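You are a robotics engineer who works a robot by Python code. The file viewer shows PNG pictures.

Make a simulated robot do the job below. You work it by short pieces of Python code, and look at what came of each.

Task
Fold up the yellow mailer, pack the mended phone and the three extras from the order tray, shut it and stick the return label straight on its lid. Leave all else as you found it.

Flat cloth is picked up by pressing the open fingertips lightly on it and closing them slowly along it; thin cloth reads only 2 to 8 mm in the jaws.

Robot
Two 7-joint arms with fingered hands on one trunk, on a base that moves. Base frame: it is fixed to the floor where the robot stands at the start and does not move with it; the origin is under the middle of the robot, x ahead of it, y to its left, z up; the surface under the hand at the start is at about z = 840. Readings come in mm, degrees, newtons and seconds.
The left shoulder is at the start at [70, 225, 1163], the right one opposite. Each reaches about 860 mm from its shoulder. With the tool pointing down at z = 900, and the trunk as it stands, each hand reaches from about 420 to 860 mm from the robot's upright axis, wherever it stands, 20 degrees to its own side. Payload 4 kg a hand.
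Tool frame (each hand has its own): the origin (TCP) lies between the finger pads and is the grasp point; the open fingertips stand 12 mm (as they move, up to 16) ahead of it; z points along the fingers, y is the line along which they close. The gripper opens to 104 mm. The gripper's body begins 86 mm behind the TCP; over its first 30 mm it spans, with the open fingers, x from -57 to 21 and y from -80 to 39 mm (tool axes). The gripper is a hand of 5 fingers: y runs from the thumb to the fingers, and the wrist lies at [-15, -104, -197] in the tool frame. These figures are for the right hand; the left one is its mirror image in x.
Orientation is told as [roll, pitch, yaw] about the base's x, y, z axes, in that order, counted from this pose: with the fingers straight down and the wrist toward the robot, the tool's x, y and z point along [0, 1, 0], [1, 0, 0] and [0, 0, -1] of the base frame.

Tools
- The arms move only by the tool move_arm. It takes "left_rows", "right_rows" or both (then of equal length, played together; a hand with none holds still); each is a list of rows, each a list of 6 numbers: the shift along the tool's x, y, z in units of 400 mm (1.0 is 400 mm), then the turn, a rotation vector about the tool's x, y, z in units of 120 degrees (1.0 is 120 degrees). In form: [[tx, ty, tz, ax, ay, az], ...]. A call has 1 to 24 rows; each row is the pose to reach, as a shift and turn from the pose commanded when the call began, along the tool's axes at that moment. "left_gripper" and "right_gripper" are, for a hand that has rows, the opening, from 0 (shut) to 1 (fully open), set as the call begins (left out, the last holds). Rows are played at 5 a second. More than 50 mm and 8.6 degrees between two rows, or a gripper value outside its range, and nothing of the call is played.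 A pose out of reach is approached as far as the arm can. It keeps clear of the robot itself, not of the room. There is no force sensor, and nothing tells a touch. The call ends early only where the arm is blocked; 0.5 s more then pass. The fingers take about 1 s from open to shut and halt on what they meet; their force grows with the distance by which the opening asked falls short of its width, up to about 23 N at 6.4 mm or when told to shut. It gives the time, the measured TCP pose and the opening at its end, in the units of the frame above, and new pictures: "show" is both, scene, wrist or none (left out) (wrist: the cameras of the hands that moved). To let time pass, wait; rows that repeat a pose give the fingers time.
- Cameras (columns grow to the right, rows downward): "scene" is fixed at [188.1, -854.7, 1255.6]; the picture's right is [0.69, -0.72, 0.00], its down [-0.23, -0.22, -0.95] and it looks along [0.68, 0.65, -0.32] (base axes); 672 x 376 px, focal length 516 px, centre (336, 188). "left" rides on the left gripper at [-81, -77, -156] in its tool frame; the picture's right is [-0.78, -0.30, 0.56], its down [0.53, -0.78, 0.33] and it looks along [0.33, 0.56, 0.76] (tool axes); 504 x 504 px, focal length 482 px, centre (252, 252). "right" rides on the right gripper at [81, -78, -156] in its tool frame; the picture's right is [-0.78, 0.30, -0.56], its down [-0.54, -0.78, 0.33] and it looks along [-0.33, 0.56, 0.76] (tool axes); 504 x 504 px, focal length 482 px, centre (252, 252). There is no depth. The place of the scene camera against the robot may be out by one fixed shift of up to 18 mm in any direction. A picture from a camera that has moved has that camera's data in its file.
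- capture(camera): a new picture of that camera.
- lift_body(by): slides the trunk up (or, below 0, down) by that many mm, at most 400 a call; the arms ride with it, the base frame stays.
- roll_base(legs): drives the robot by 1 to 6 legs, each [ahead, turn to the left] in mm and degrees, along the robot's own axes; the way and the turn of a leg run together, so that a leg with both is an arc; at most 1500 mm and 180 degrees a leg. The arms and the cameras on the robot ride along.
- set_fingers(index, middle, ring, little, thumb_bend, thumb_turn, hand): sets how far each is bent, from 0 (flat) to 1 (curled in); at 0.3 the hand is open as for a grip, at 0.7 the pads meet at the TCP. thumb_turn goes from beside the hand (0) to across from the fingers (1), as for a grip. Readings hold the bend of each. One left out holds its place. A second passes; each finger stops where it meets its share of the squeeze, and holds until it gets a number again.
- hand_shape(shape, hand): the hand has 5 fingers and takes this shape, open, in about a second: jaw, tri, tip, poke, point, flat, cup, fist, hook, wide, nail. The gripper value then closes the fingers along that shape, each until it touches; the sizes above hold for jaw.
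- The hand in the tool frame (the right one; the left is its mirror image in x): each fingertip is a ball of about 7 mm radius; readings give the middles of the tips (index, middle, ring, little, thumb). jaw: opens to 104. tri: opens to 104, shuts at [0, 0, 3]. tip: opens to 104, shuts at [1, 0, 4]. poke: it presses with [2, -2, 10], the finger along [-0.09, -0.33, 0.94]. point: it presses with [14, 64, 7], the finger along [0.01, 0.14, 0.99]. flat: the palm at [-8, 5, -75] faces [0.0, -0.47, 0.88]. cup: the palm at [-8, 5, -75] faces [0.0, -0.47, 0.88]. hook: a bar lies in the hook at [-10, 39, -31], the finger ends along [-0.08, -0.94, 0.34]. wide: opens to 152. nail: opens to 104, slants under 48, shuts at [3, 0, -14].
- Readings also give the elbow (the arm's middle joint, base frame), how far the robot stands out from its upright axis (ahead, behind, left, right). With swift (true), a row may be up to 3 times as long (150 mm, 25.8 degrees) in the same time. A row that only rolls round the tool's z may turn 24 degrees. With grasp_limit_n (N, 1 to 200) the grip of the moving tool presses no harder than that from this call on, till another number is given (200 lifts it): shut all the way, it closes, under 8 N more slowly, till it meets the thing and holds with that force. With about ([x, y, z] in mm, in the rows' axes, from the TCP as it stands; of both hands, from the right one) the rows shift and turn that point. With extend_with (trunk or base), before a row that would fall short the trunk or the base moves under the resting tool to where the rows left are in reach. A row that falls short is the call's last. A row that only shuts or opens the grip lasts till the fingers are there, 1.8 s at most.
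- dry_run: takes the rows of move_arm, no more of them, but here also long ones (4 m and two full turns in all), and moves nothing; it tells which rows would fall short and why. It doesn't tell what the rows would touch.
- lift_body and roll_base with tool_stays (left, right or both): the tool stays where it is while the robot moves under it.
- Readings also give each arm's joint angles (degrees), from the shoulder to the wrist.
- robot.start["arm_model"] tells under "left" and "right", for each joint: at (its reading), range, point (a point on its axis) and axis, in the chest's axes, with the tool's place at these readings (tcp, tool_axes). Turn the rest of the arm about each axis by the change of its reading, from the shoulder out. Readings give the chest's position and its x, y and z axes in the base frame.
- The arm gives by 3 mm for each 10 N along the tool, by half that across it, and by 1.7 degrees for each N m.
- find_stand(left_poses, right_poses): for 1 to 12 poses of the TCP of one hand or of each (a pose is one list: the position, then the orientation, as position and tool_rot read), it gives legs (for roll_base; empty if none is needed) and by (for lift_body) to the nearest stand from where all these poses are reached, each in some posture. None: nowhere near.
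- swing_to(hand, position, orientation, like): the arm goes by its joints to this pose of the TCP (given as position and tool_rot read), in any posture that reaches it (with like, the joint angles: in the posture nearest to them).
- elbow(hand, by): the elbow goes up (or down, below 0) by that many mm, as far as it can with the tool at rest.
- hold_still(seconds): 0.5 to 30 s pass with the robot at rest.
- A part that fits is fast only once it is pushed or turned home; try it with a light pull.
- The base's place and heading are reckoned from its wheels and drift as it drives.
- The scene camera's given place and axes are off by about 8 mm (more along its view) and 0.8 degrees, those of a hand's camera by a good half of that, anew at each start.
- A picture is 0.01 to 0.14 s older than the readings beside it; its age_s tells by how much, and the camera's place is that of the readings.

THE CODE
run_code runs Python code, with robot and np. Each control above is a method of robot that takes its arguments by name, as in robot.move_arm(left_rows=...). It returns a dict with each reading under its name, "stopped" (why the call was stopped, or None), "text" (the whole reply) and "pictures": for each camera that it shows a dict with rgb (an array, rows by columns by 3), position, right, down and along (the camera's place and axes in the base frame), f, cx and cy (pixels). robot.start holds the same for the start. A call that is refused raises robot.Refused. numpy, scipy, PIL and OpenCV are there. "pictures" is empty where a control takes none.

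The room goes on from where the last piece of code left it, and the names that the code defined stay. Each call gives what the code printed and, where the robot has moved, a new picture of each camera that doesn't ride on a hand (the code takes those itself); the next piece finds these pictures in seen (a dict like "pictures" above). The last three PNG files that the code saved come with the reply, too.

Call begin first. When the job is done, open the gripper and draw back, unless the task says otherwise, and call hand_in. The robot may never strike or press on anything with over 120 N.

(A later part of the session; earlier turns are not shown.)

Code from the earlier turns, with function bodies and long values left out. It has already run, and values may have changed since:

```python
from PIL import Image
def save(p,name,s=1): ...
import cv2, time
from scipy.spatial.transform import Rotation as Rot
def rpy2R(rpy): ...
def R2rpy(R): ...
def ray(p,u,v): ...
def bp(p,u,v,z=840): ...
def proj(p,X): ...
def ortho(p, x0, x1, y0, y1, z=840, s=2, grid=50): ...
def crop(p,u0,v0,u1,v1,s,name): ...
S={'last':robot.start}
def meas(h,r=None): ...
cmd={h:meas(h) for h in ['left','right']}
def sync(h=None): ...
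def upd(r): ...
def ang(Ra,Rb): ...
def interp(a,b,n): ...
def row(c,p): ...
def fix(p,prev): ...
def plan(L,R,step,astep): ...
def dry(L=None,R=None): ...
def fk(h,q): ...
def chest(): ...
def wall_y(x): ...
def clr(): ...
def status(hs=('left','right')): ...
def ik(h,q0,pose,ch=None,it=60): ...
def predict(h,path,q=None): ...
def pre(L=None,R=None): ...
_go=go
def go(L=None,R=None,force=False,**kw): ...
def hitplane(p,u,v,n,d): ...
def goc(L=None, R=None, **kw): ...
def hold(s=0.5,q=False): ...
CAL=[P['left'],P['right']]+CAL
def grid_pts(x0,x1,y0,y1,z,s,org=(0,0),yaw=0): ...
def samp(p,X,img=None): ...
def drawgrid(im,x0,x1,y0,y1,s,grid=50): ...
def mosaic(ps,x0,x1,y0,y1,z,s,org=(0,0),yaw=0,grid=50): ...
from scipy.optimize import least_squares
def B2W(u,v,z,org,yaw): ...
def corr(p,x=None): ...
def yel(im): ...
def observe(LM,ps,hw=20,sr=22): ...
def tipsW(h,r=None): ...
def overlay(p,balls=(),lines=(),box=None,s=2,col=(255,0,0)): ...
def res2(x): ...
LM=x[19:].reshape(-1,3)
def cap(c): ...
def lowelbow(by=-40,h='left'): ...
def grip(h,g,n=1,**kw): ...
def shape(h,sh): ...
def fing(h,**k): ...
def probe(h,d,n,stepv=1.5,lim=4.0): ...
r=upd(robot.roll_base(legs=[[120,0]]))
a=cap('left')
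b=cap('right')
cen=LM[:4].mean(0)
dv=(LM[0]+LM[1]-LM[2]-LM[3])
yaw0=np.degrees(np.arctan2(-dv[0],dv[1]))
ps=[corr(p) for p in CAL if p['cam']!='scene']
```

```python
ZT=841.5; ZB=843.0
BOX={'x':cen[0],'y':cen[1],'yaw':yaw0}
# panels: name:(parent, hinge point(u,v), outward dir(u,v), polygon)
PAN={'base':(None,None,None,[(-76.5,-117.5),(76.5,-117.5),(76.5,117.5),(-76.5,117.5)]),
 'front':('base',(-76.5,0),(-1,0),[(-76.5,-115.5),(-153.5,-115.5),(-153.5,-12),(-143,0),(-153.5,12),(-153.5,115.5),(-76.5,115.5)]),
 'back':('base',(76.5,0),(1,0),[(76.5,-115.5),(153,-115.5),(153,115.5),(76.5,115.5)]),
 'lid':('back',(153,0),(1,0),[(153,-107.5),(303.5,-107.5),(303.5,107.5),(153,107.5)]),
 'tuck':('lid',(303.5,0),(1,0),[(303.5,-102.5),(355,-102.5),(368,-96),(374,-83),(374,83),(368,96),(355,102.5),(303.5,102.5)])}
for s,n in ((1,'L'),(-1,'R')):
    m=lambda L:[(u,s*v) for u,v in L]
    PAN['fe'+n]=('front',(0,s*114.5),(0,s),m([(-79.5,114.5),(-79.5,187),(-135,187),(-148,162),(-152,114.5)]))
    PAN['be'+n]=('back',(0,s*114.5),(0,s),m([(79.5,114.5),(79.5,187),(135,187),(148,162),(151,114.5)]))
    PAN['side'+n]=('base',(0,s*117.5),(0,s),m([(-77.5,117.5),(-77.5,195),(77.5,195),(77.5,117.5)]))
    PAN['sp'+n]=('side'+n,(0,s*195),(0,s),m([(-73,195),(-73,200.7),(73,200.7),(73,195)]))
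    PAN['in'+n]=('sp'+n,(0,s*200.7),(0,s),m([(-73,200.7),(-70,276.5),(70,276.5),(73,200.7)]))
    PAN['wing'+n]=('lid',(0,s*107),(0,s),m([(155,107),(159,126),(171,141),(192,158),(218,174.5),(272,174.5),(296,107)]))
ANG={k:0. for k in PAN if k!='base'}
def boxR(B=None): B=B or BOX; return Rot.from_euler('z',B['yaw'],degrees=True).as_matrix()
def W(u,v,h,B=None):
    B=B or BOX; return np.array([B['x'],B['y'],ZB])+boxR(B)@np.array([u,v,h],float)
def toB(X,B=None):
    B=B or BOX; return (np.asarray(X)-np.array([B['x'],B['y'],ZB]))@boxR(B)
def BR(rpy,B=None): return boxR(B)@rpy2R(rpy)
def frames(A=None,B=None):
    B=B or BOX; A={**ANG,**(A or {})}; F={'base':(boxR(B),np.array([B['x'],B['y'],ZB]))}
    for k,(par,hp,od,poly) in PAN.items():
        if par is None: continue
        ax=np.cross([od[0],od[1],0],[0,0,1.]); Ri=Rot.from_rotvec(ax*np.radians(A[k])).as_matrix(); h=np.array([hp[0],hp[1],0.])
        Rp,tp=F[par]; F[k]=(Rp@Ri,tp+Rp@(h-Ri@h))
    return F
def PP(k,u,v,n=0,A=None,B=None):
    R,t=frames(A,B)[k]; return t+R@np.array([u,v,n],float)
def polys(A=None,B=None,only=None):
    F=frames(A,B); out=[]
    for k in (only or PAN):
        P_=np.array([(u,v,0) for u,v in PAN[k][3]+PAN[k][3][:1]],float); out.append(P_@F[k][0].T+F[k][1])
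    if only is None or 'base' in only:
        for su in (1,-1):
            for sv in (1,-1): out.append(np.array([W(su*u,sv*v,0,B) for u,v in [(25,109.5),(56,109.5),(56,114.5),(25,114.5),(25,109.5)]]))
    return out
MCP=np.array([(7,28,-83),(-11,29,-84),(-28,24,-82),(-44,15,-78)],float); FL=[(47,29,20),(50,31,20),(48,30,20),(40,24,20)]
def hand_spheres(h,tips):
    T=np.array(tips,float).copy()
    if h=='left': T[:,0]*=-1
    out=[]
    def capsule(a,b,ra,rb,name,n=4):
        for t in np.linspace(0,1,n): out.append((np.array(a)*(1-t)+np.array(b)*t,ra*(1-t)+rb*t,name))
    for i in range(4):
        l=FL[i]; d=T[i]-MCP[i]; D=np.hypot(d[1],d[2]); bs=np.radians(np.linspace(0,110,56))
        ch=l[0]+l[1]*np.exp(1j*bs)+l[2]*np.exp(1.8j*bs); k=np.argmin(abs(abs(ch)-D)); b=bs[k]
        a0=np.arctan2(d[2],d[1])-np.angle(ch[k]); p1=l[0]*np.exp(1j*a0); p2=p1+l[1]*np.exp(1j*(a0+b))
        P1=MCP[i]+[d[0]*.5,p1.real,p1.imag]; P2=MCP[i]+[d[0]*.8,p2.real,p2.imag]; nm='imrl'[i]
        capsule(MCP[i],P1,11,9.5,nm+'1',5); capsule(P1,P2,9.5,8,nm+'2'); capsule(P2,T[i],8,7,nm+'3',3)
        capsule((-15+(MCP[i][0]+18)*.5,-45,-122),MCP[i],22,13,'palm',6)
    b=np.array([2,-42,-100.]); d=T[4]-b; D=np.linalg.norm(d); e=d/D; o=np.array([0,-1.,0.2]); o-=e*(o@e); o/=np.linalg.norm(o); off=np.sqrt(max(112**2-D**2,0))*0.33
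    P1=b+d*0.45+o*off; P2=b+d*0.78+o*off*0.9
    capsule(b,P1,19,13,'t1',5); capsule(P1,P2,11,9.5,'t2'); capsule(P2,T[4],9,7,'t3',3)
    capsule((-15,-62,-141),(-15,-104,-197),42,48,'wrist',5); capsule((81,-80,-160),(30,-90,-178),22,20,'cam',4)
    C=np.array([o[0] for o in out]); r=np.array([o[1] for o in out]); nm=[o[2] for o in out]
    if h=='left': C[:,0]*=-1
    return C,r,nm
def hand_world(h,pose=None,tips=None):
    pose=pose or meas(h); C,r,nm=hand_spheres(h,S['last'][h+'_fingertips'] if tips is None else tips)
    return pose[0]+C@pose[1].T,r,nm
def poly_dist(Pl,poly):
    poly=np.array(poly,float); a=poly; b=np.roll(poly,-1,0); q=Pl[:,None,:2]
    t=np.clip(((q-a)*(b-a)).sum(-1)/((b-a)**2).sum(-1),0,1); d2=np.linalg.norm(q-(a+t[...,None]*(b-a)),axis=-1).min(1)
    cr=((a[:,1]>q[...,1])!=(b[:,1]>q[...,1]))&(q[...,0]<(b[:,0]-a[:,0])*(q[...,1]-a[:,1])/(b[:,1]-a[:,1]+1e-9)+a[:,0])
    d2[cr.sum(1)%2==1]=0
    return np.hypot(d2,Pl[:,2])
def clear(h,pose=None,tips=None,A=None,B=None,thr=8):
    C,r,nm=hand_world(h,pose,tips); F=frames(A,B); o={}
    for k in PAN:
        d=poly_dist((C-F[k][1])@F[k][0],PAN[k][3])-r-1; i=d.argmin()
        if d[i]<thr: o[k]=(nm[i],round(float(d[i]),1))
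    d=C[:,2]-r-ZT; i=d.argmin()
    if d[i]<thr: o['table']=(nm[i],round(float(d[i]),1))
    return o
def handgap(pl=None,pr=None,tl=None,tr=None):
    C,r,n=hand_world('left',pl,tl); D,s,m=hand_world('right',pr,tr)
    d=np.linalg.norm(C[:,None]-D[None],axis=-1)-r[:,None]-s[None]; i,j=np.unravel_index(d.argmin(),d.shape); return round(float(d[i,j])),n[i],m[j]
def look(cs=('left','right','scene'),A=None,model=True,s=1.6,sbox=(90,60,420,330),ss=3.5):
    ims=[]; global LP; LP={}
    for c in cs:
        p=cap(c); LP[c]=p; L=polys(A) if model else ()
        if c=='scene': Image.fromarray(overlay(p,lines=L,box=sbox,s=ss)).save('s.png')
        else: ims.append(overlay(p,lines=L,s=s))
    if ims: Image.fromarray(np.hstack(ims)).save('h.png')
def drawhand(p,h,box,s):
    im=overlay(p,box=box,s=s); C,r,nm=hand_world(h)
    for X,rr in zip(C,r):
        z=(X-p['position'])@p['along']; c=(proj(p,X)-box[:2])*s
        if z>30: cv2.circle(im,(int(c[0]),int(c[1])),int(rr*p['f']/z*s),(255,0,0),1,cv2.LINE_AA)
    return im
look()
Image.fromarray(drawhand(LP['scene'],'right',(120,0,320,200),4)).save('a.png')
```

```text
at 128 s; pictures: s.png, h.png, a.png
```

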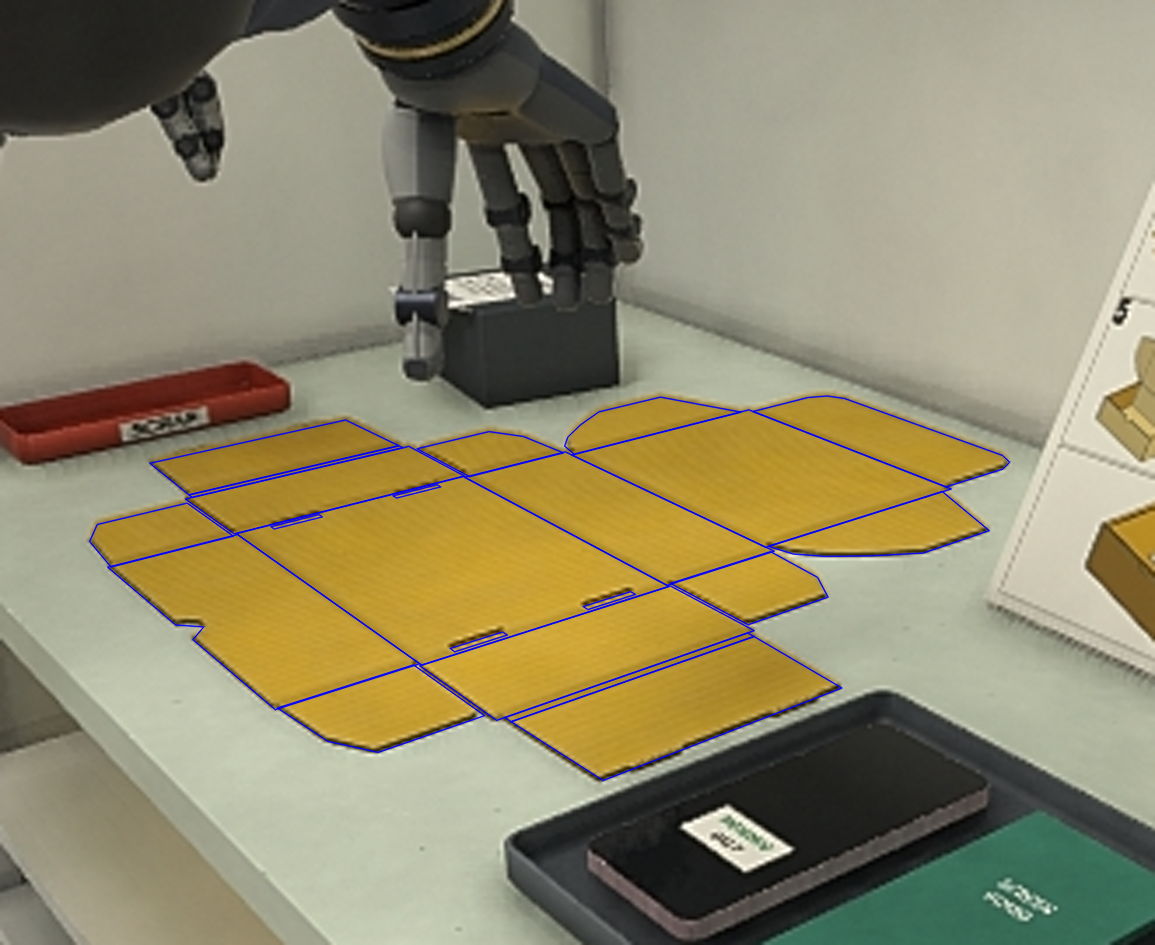

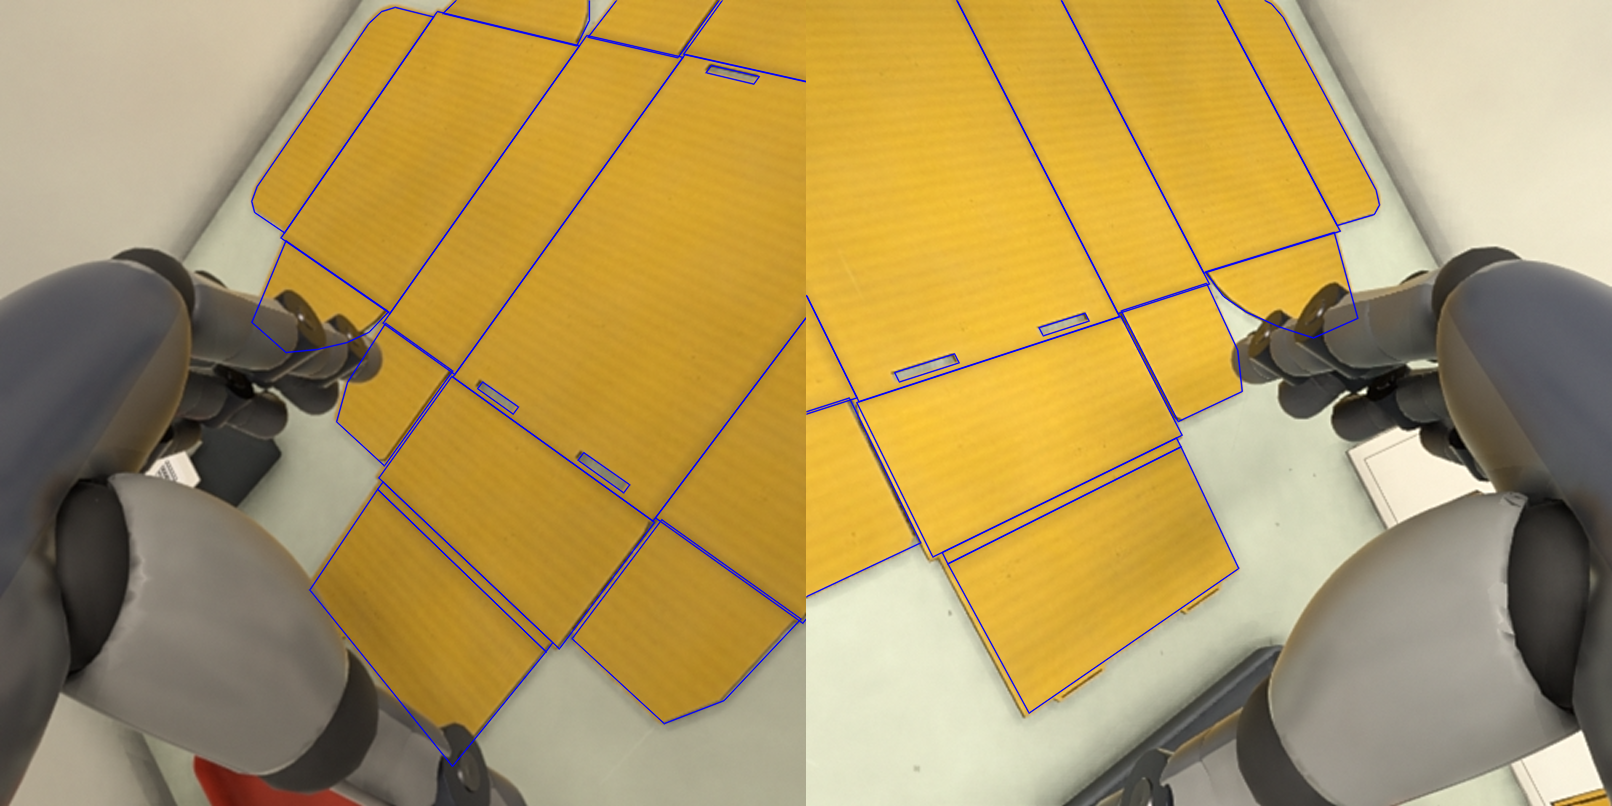

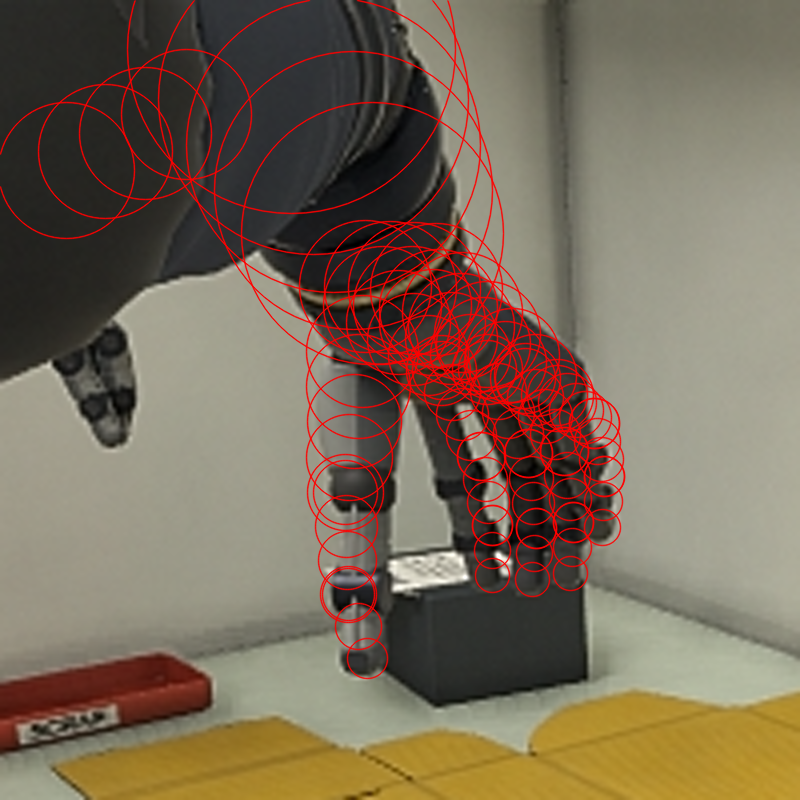

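```python
def fine(h,n=2,tol=1.2):
    # trim the tracked command so that the measured pose meets it (free air only)
    tgt=cmd[h]
    for i in range(n):
        p,R=meas(h)
        if np.linalg.norm(p-tgt[0])<tol and ang(R,tgt[1])<0.4: break
        cmd[h]=(tgt[0]+0.7*(p-tgt[0]),R); _go(**{h[0].upper():tgt},quiet=True)
go(R=([560,-220,1000],[0,0,10]))
pre(L=[(W(5,55,90),BR([0,0,-70])),(W(5,55,25),None)])
go(L=[(W(5,55,90),BR([0,0,-70])),(W(5,55,22),None)],gl=0.7); fine('left'); status(['left'])
probe('left',[0,0,-1],12,lim=3.5)
print(S['last']['left_fingertips'])
```

```text
right pos [ 558.6 -222.8 1000.4] rpy [ 0.2 -0.4 10. ] w 101.5 err [-1.4 -2.8  0.4] 0.4° J [ 51  67 -72 133  35 -65  62]
  elbows [ 343.  336. 1040.] [ 305. -522. 1225.] wallclr 87 chest [ 119.   -0. 1312.] t 129.3
pred left J [ 42.   6. -28.  53.  55. -71. -63.] maxerr 0.1 elbow [ 425.  249. 1081.] minwallclr 92
left pos [732.7  52.2 867.3] rpy [ -0.1   0.1 -75.5] w 75.6 err [-1.2 -2.4  2.3] 0.2° J [ 43   7 -30  54  56 -70 -62]
  elbows [ 426.  253. 1081.] [ 306. -525. 1223.] wallclr 162 chest [ 120.   -0. 1313.] t 131.7
left pos [733.8  55.9 863.5] rpy [ -0.1   0.2 -75.3] w 75.6 err [-0.1  1.3 -1.5] 0.3° J [ 43   7 -30  53  57 -70 -62]
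  elbows [ 425.  253. 1083.] [ 306. -525. 1223.] wallclr 162 chest [ 119.   -0. 1313.] t 132.7
cmd [733.9  54.6 863.5] meas [733.1  55.  862.8] lag -0.7 rpy [-0.1, 0.2, -75.3] tipz [859.  858.5 863.3 876.7 860.1]
cmd [733.9  54.6 862. ] meas [733.9  56.2 861.7] lag -0.3 rpy [-0.1, 0.2, -75.3] tipz [857.9 857.4 862.2 875.6 859. ]
cmd [733.9  54.6 860.5] meas [733.3  56.5 860.8] lag 0.3 rpy [-0.1, 0.2, -75.3] tipz [857.  856.5 861.3 874.7 858.1]
cmd [733.9  54.6 859. ] meas [733.   56.7 859.4] lag 0.4 rpy [-0.1, 0.1, -75.3] tipz [855.6 855.2 860.  873.3 856.6]
cmd [733.9  54.6 857.5] meas [734.3  55.5 855.5] lag -2.0 rpy [-0.1, 0.2, -75.3] tipz [851.7 851.2 856.  869.4 852.8]
cmd [733.9  54.6 856. ] meas [733.5  56.1 854.8] lag -1.2 rpy [-0.1, 0.1, -75.3] tipz [851.  850.6 855.4 868.7 852. ]
cmd [733.9  54.6 854.5] meas [732.8  57.6 854.8] lag 0.3 rpy [-0.1, 0.0, -75.5] tipz [851.1 850.7 855.5 868.8 851.9]
cmd [733.9  54.6 853. ] meas [732.5  57.3 854.4] lag 1.4 rpy [0.2, -0.3, -75.5] tipz [850.7 850.6 855.4 868.9 851.2]
cmd [733.9  54.6 851.5] meas [732.9  57.6 854.7] lag 3.2 rpy [0.0, 0.0, -75.3] tipz [850.2 850.9 855.4 868.8 851.8]
[[-6.0, 38.3, 4.5], [11.1, 41.9, 3.8], [27.5, 43.4, -0.7], [43.1, 46.5, -14.1], [-0.1, -38.0, 2.9]]
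at 138 s; pictures: scene
```

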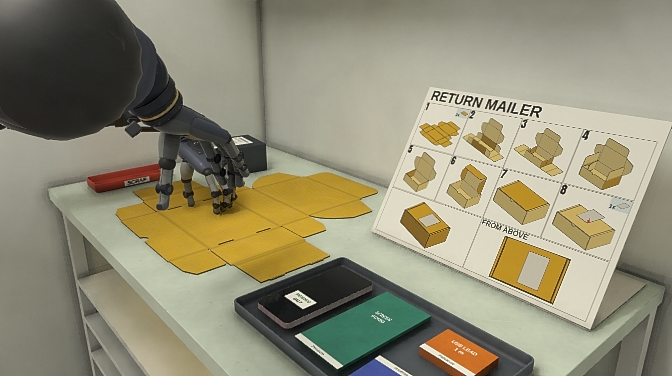

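```python
ZB=843.5
shape('right','nail'); r=grip('right',0.44); print(r['right_fingertips'])
def at(pt_tool,X,R):
    R=rpy2R(R) if np.shape(R)==(3,) else R
    return (np.asarray(X,float)-R@np.asarray(pt_tool,float),R)
TH=np.array(r['right_fingertips'][4]); Rn=BR([0,-4,0])
ps=at(TH,W(-170,-65,20),Rn); print(clear('right',ps),handgap(pr=ps)); pre(R=[at(TH,W(-170,-65,80),Rn),ps])
go(R=[at(TH,W(-170,-65,80),Rn),ps]); fine('right')
go(R=at(TH,W(-170,-65,13),Rn))
probe('right',[0,0,-1],10,lim=2.5)
look(('right','scene'),s=2.4,model=False)
```

```text
[[1.1, 30.5, -13.7], [-9.1, -3.7, -47.6], [-25.0, -7.0, -56.8], [-35.4, -7.2, -61.4], [0.3, -29.9, -14.3]]
{} (101, 'i1', 'i1')
pred right J [ 39.  26. -83. 105.   1. -83.  88.] maxerr 0.0 elbow [ 383. -354. 1078.] 
right pos [580.8 -49.2 847.3] rpy [ 0.  -4.1 -5.2] w 43.9 err [ 1.8  2.3 -4. ] 0.2° J [ 39  26 -84 104   1 -82  88]
  elbows [ 429.  252. 1083.] [ 383. -352. 1076.] wallclr 162 chest [ 1.190e+02 -1.000e+00  1.312e+03] t 143.2
right pos [579.2 -52.4 845.6] rpy [ 0.5 -3.9 -5.3] w 43.9 err [ 0.2 -0.9  1.3] 0.5° J [ 39  26 -83 104   1 -81  88]
  elbows [ 429.  252. 1083.] [ 380. -356. 1077.] wallclr 162 chest [ 1.190e+02 -1.000e+00  1.312e+03] t 144.9
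cmd [579.  -51.5 842.8] meas [578.2 -52.8 843.4] lag 0.6 rpy [0.5, -3.9, -5.2] tipz [859.2 890.6 899.4 903.9 855.6]
cmd [579.  -51.5 841.3] meas [578.7 -54.2 843.5] lag 2.2 rpy [0.5, -3.9, -5.2] tipz [859.3 890.7 899.5 904.  855.7]
cmd [579.  -51.5 839.8] meas [578.6 -52.5 842.8] lag 3.0 rpy [0.5, -3.9, -5.2] tipz [858.6 890.  898.8 903.3 855. ]
cmd [579.  -51.5 838.3] meas [577.2 -52.4 841.3] lag 3.0 rpy [0.5, -3.9, -5.3] tipz [857.1 888.5 897.3 901.8 853.5]
cmd [579.  -51.5 836.8] meas [577.5 -51.3 839.7] lag 2.9 rpy [0.5, -3.9, -5.2] tipz [855.5 886.9 895.7 900.2 851.9]
cmd [579.  -51.5 835.3] meas [576.3 -53.  837.1] lag 1.8 rpy [0.5, -3.9, -5.2] tipz [852.9 884.3 893.1 897.6 849.3]
cmd [579.  -51.5 833.8] meas [578.1 -53.  835.6] lag 1.8 rpy [0.5, -3.9, -5.3] tipz [851.2 882.8 891.6 896.1 847.8]
cmd [579.  -51.5 832.3] meas [578.  -52.5 835.4] lag 3.1 rpy [0.5, -3.9, -5.2] tipz [851.  882.6 891.4 895.9 848.2]
cmd [579.  -51.5 830.8] meas [579.3 -53.3 835. ] lag 4.2 rpy [0.5, -3.7, -5.2] tipz [850.5 882.2 891.  895.5 847.9]
at 150 s; pictures: scene, s.png, h.png
```

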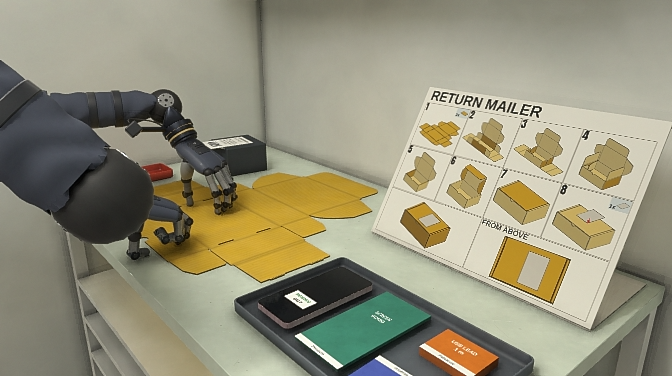

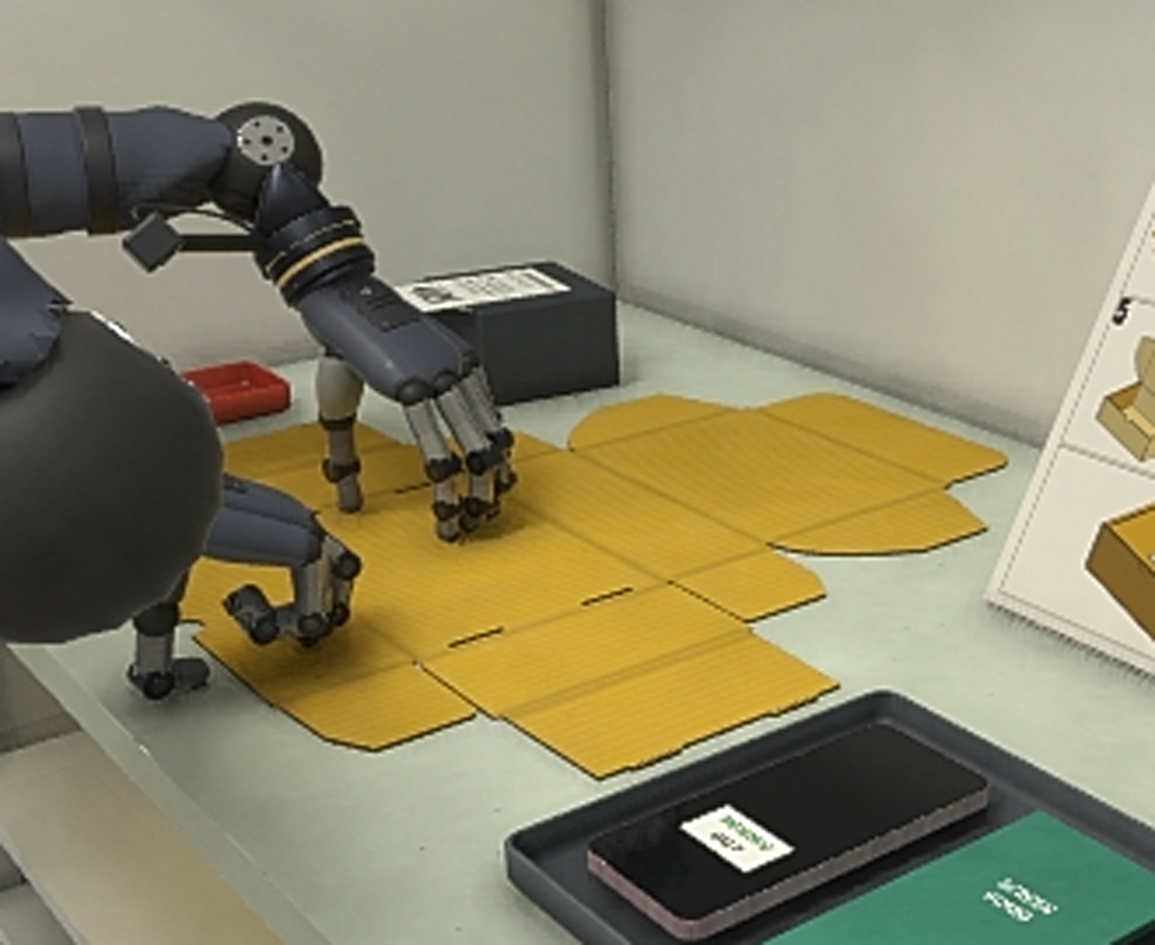

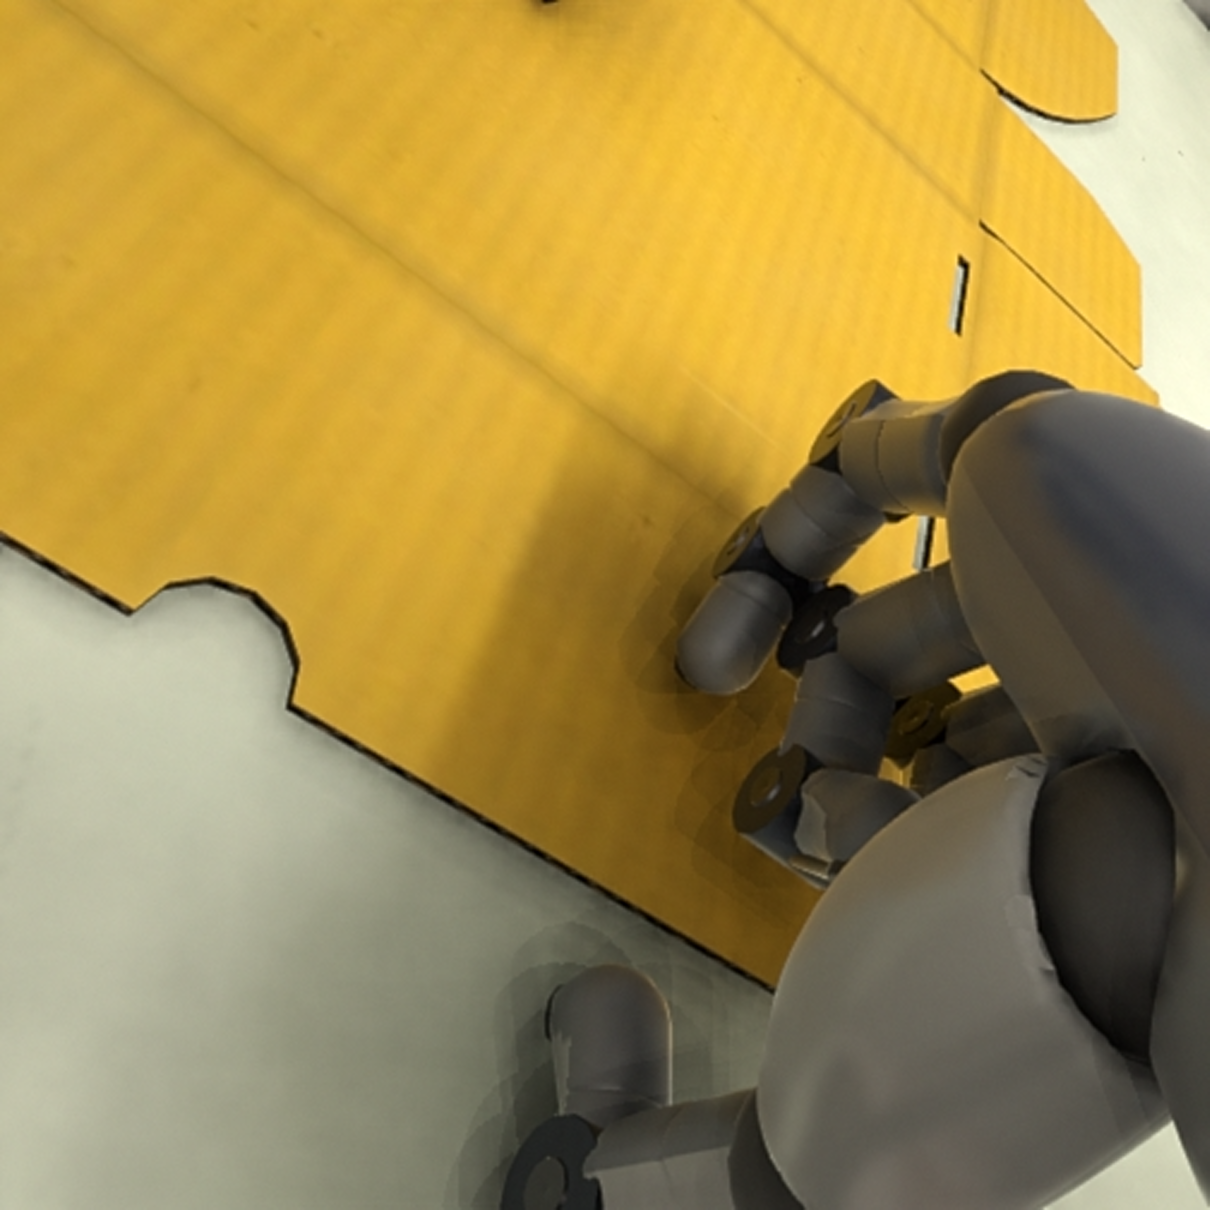

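```python
def rep(h):
    T=tipsW(h); print(h,'tips box',toB(T[[0,4]]).round(1).tolist(),'tool',S['last'][h+'_fingertips'][0],S['last'][h+'_fingertips'][4],'lag',(meas(h)[0]-cmd[h][0]).round(1))
X=cmd['right'][0]+cmd['right'][1]@TH
Rn=BR([0,-6.5,0]); X[2]+=0.5
go(R=at(TH,X,Rn),quiet=True); rep('right')
for i in range(4):
    X=X+boxR()@[5,0,0]; go(R=at(TH,X,Rn),step=2.5,quiet=True); rep('right')
look(('right','scene'),s=2,model=True)
```

```text
right tips box [[-110.3, -64.8, 9.6], [-171.7, -66.3, 5.1]] tool [1.2, 30.6, -12.7] [0.0, -30.9, -14.8] lag [-0.8 -0.7  4.5]
right tips box [[-106.6, -64.4, 9.6], [-169.3, -63.9, 5.1]] tool [1.2, 30.6, -12.7] [1.9, -32.2, -14.7] lag [-2.1 -0.2  4.6]
right tips box [[-101.5, -64.0, 9.2], [-162.4, -63.5, 3.9]] tool [1.2, 30.6, -12.7] [1.9, -30.5, -13.8] lag [-1.9  0.2  4.2]
right tips box [[-97.1, -64.0, 8.9], [-157.0, -65.2, 5.1]] tool [1.2, 30.6, -12.7] [0.2, -29.4, -15.2] lag [-2.5  0.3  3.9]
right tips box [[-94.1, -64.4, 9.4], [-154.4, -65.5, 5.5]] tool [1.2, 30.6, -12.7] [0.5, -29.8, -15.0] lag [-4.6 -0.   4.4]
at 154 s; pictures: scene, s.png, h.png
```

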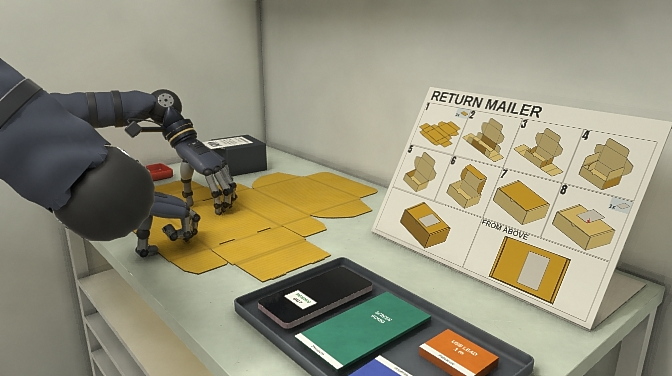

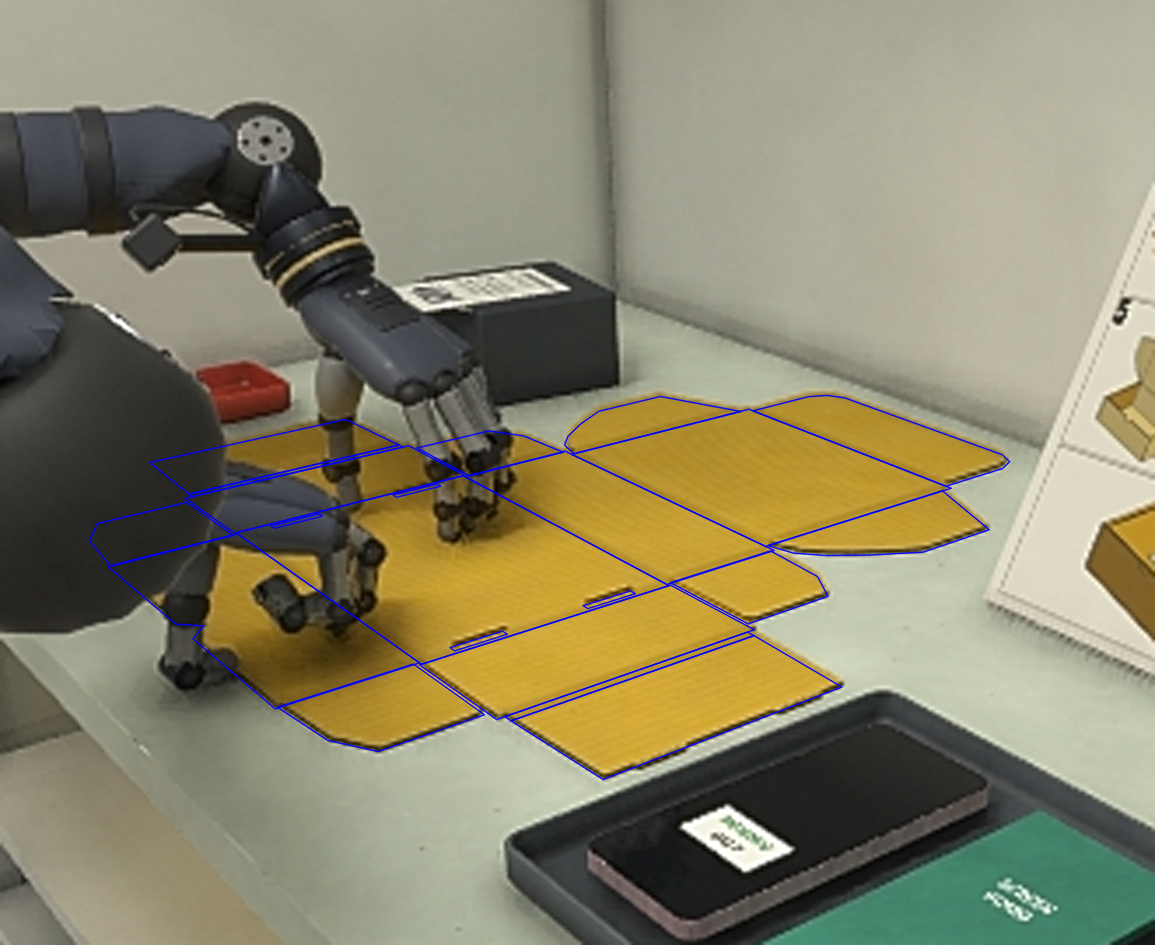

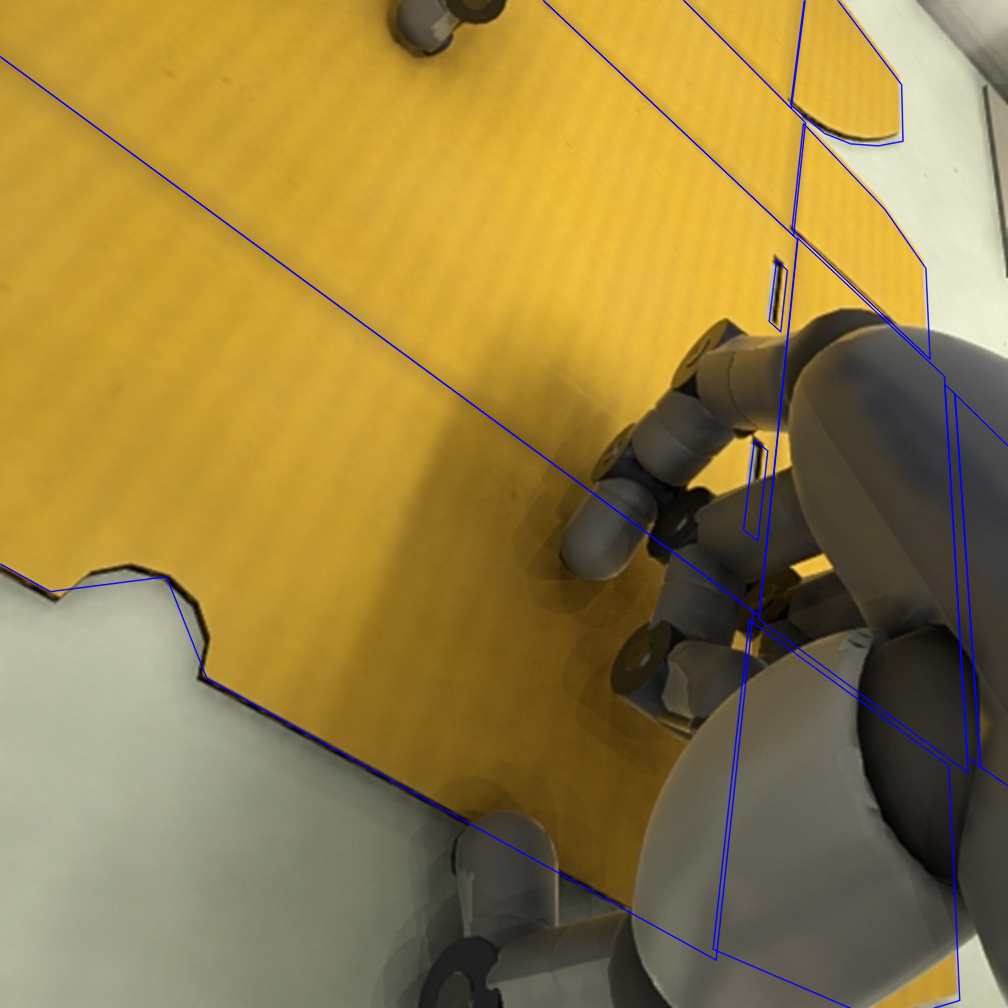

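```python
Xb=toB(X); print(Xb)
for dh,du in [(4,0),(8,0.2),(13,0.7),(18,1.5)]:
    go(R=at(TH,W(Xb[0]+du,Xb[1],Xb[2]+dh),Rn),step=2.5,quiet=True); rep('right')
look(('right','scene'),s=2,model=False)
```

```text
[-150.  -65.    0.]
right tips box [[-92.4, -66.8, 9.7], [-154.3, -66.6, 6.2]] tool [1.2, 30.6, -12.7] [1.7, -31.3, -15.7] lag [-3.1 -2.5  0.7]
right tips box [[-89.2, -64.6, 14.3], [-149.4, -65.2, 9.5]] tool [1.2, 30.6, -12.7] [0.9, -29.7, -14.3] lag [ 0.1 -0.6  1.2]
right tips box [[-89.1, -64.3, 19.7], [-150.4, -64.1, 15.6]] tool [1.2, 30.6, -12.7] [1.8, -30.8, -15.2] lag [-0.2 -0.4  1.6]
right tips box [[-88.5, -65.1, 24.5], [-149.8, -64.8, 20.4]] tool [1.2, 30.6, -12.7] [1.8, -30.8, -15.2] lag [-0.5 -1.1  1.4]
at 157 s; pictures: scene, s.png, h.png
```

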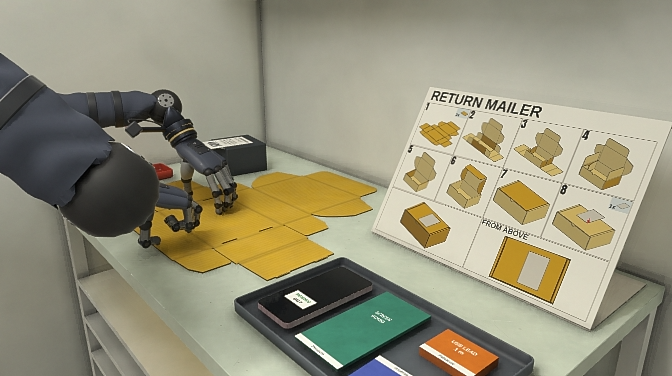

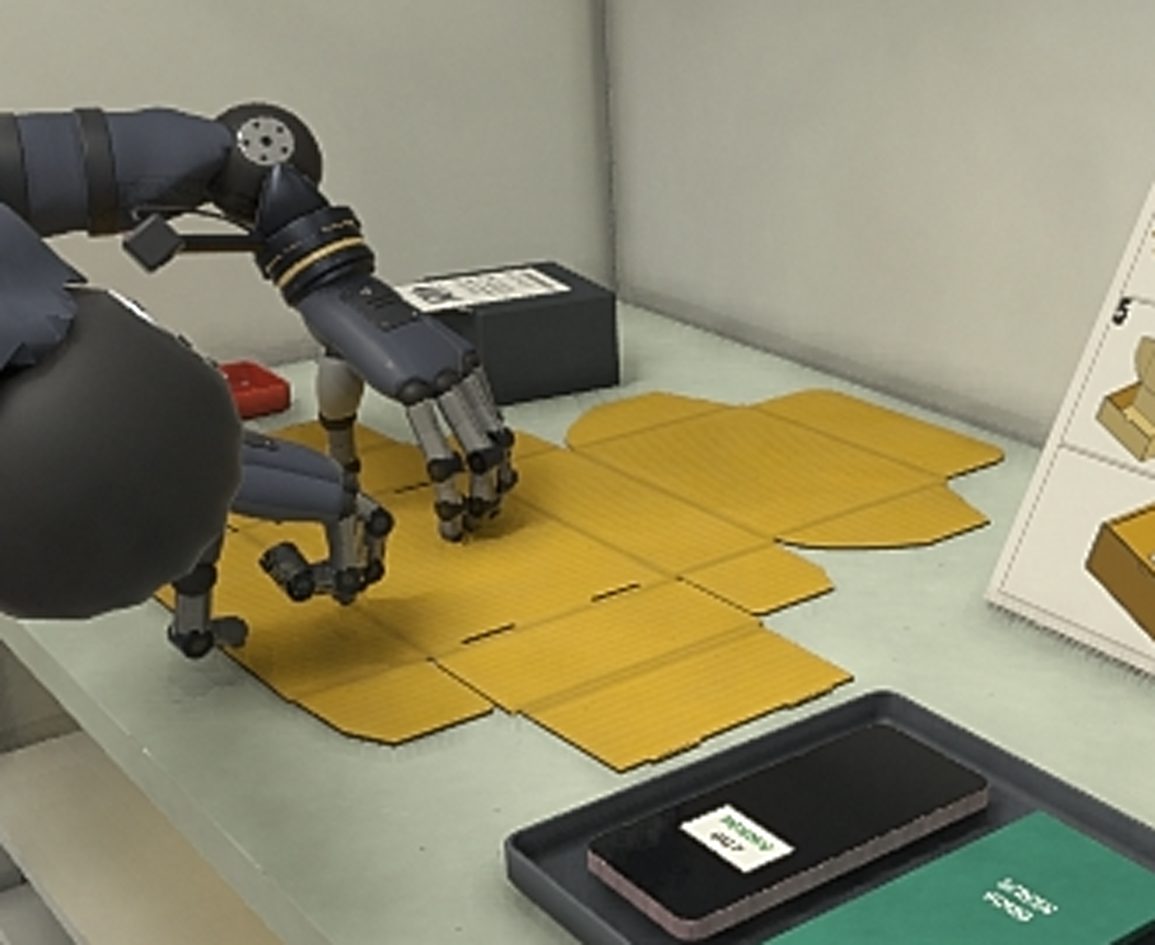

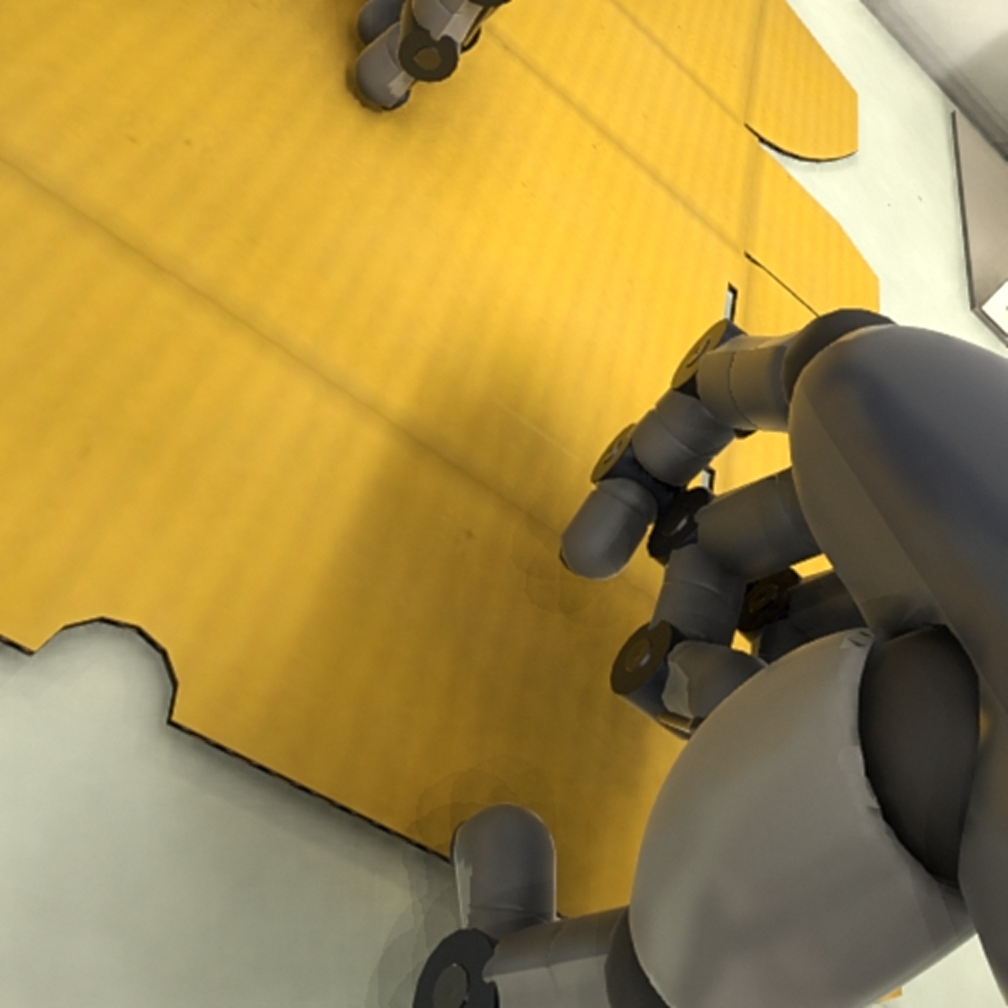

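```python
def ymask(p):
    f=p['rgb'].astype(np.float32); return np.clip((f[...,0]-f[...,2])/(f.sum(-1)/3+25),0,1.0)
def edge_samples(only=None):
    out=[]
    for k in (only or PAN):
        poly=np.array(PAN[k][3],float); c=poly.mean(0)
        for a,b in zip(poly,np.roll(poly,-1,0)):
            L=np.linalg.norm(b-a)
            if L<12: continue
            t=(b-a)/L; nn=np.array([t[1],-t[0]]); nn*=np.sign(nn@((a+b)/2-c))
            for s in np.arange(4,L-3,7): out.append((k,a+t*s,t,nn))
        if k=='base':
            for su in (1,-1):
                for sv in (1,-1):
                    for u in (30,37,44,51):
                        out.append((k,np.array([su*u,sv*109.6]),np.array([1.,0]),np.array([0.,sv]))); out.append((k,np.array([su*u,sv*114.4]),np.array([1.,0]),np.array([0.,-sv])))
    return out
def fit(ps,par=('x','y','yaw'),only=None,srs=(14,7,3),quiet=False):
    from scipy.ndimage import map_coordinates
    ES=edge_samples(only); Y=[ymask(p) for p in ps]; G=[p['rgb'].astype(np.float32).mean(-1) for p in ps]
    def unpack(x):
        B=dict(BOX);A=dict(ANG)
        for k,v in zip(par,x): (B if k in B else A)[k]=v
        return A,B
    ks=[e[0] for e in ES]; P0=np.array([[*e[1],0] for e in ES]); T0=np.array([[*e[2],0] for e in ES]); N0=np.array([[*e[3],0] for e in ES])
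    def world(x,Q):
        F=frames(*unpack(x)); Rs=np.array([F[k][0] for k in ks]); ts=np.array([F[k][1] for k in ks]); return np.einsum('nij,nj->ni',Rs,Q)+ts
    x=np.array([BOX[k] if k in BOX else ANG[k] for k in par],float); x00=x.copy()
    for sr in srs:
        X=world(x,P0);Xt=world(x,P0+T0);Xn=world(x,P0+N0); M=[]
        for p,y,g in zip(ps,Y,G):
            uv=proj(p,X); t=proj(p,Xt)-uv; t/=np.linalg.norm(t,axis=1)[:,None]; n=np.stack([t[:,1],-t[:,0]],1); n*=np.sign(((proj(p,Xn)-uv)*n).sum(1))[:,None]
            H,Wd=y.shape; ok=(uv[:,0]>4)&(uv[:,0]<Wd-5)&(uv[:,1]>4)&(uv[:,1]<H-5)&((X-p['position'])@p['along']>40)
            ss=np.arange(-sr-2,sr+2.1,0.5); q=uv[:,None]+ss[None,:,None]*n[:,None]
            v=map_coordinates(y,[q[...,1],q[...,0]],order=1,mode='nearest'); gg=map_coordinates(g,[q[...,1],q[...,0]],order=1,mode='nearest')
            d=v[:,:-6]-v[:,6:]; j=d.argmax(1); ii=np.arange(len(j)); best=d[ii,j]
            gout=np.max([gg[ii,np.minimum(j+k,len(ss)-1)] for k in (6,8,10)],0); gin=gg[ii,j]
            ok&=(best>0.4)&(gout>0.85*gin)&(j>0)&(j<d.shape[1]-1)
            M.append((p,ok,uv+ss[j+3][:,None]*n,n))
        def f(x):
            X=world(x,P0); return np.concatenate([((proj(p,X[ok])-tg[ok])*n[ok]).sum(1) for p,ok,tg,n in M]+[(x-x00)*0.01])
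        s=least_squares(f,x,loss='cauchy',f_scale=max(1,sr/4)); x=s.x
    A,B=unpack(x); BOX.update(B); ANG.update(A)
    if not quiet: print('fit',dict(zip(par,x.round(1).tolist())),'n',[int(m[1].sum()) for m in M],'med %.2f'%np.median(abs(s.fun)))
go(L=(cmd['left'][0]+[0,0,70],None),R=([560,-150,960],[0,0,20]),gl=1.0)
a=cap('left');b=cap('right');c=cap('scene')
fit([a,b,c]); look()
```

```text
left pos [732.7  57.9 920.6] rpy [  0.    0.3 -75.4] w 96.3 err [-1.2  3.3 -0.9] 0.3° J [ 44   9 -30  63  56 -77 -55]
right pos [ 559.9 -152.2  964.4] rpy [ 0.1 -0.1 20.2] w 45.1 err [-0.1 -2.2  4.4] 0.2° J [ 53  56 -81 128  29 -64  60]
  elbows [ 427.  268. 1087.] [ 351. -488. 1191.] wallclr 147 chest [ 120.    0. 1312.] t 158.7
fit {'x': 728.8, 'y': 1.8, 'yaw': -4.1} n [53, 109, 281] med 0.57
at 160 s; pictures: scene, s.png, h.png
```

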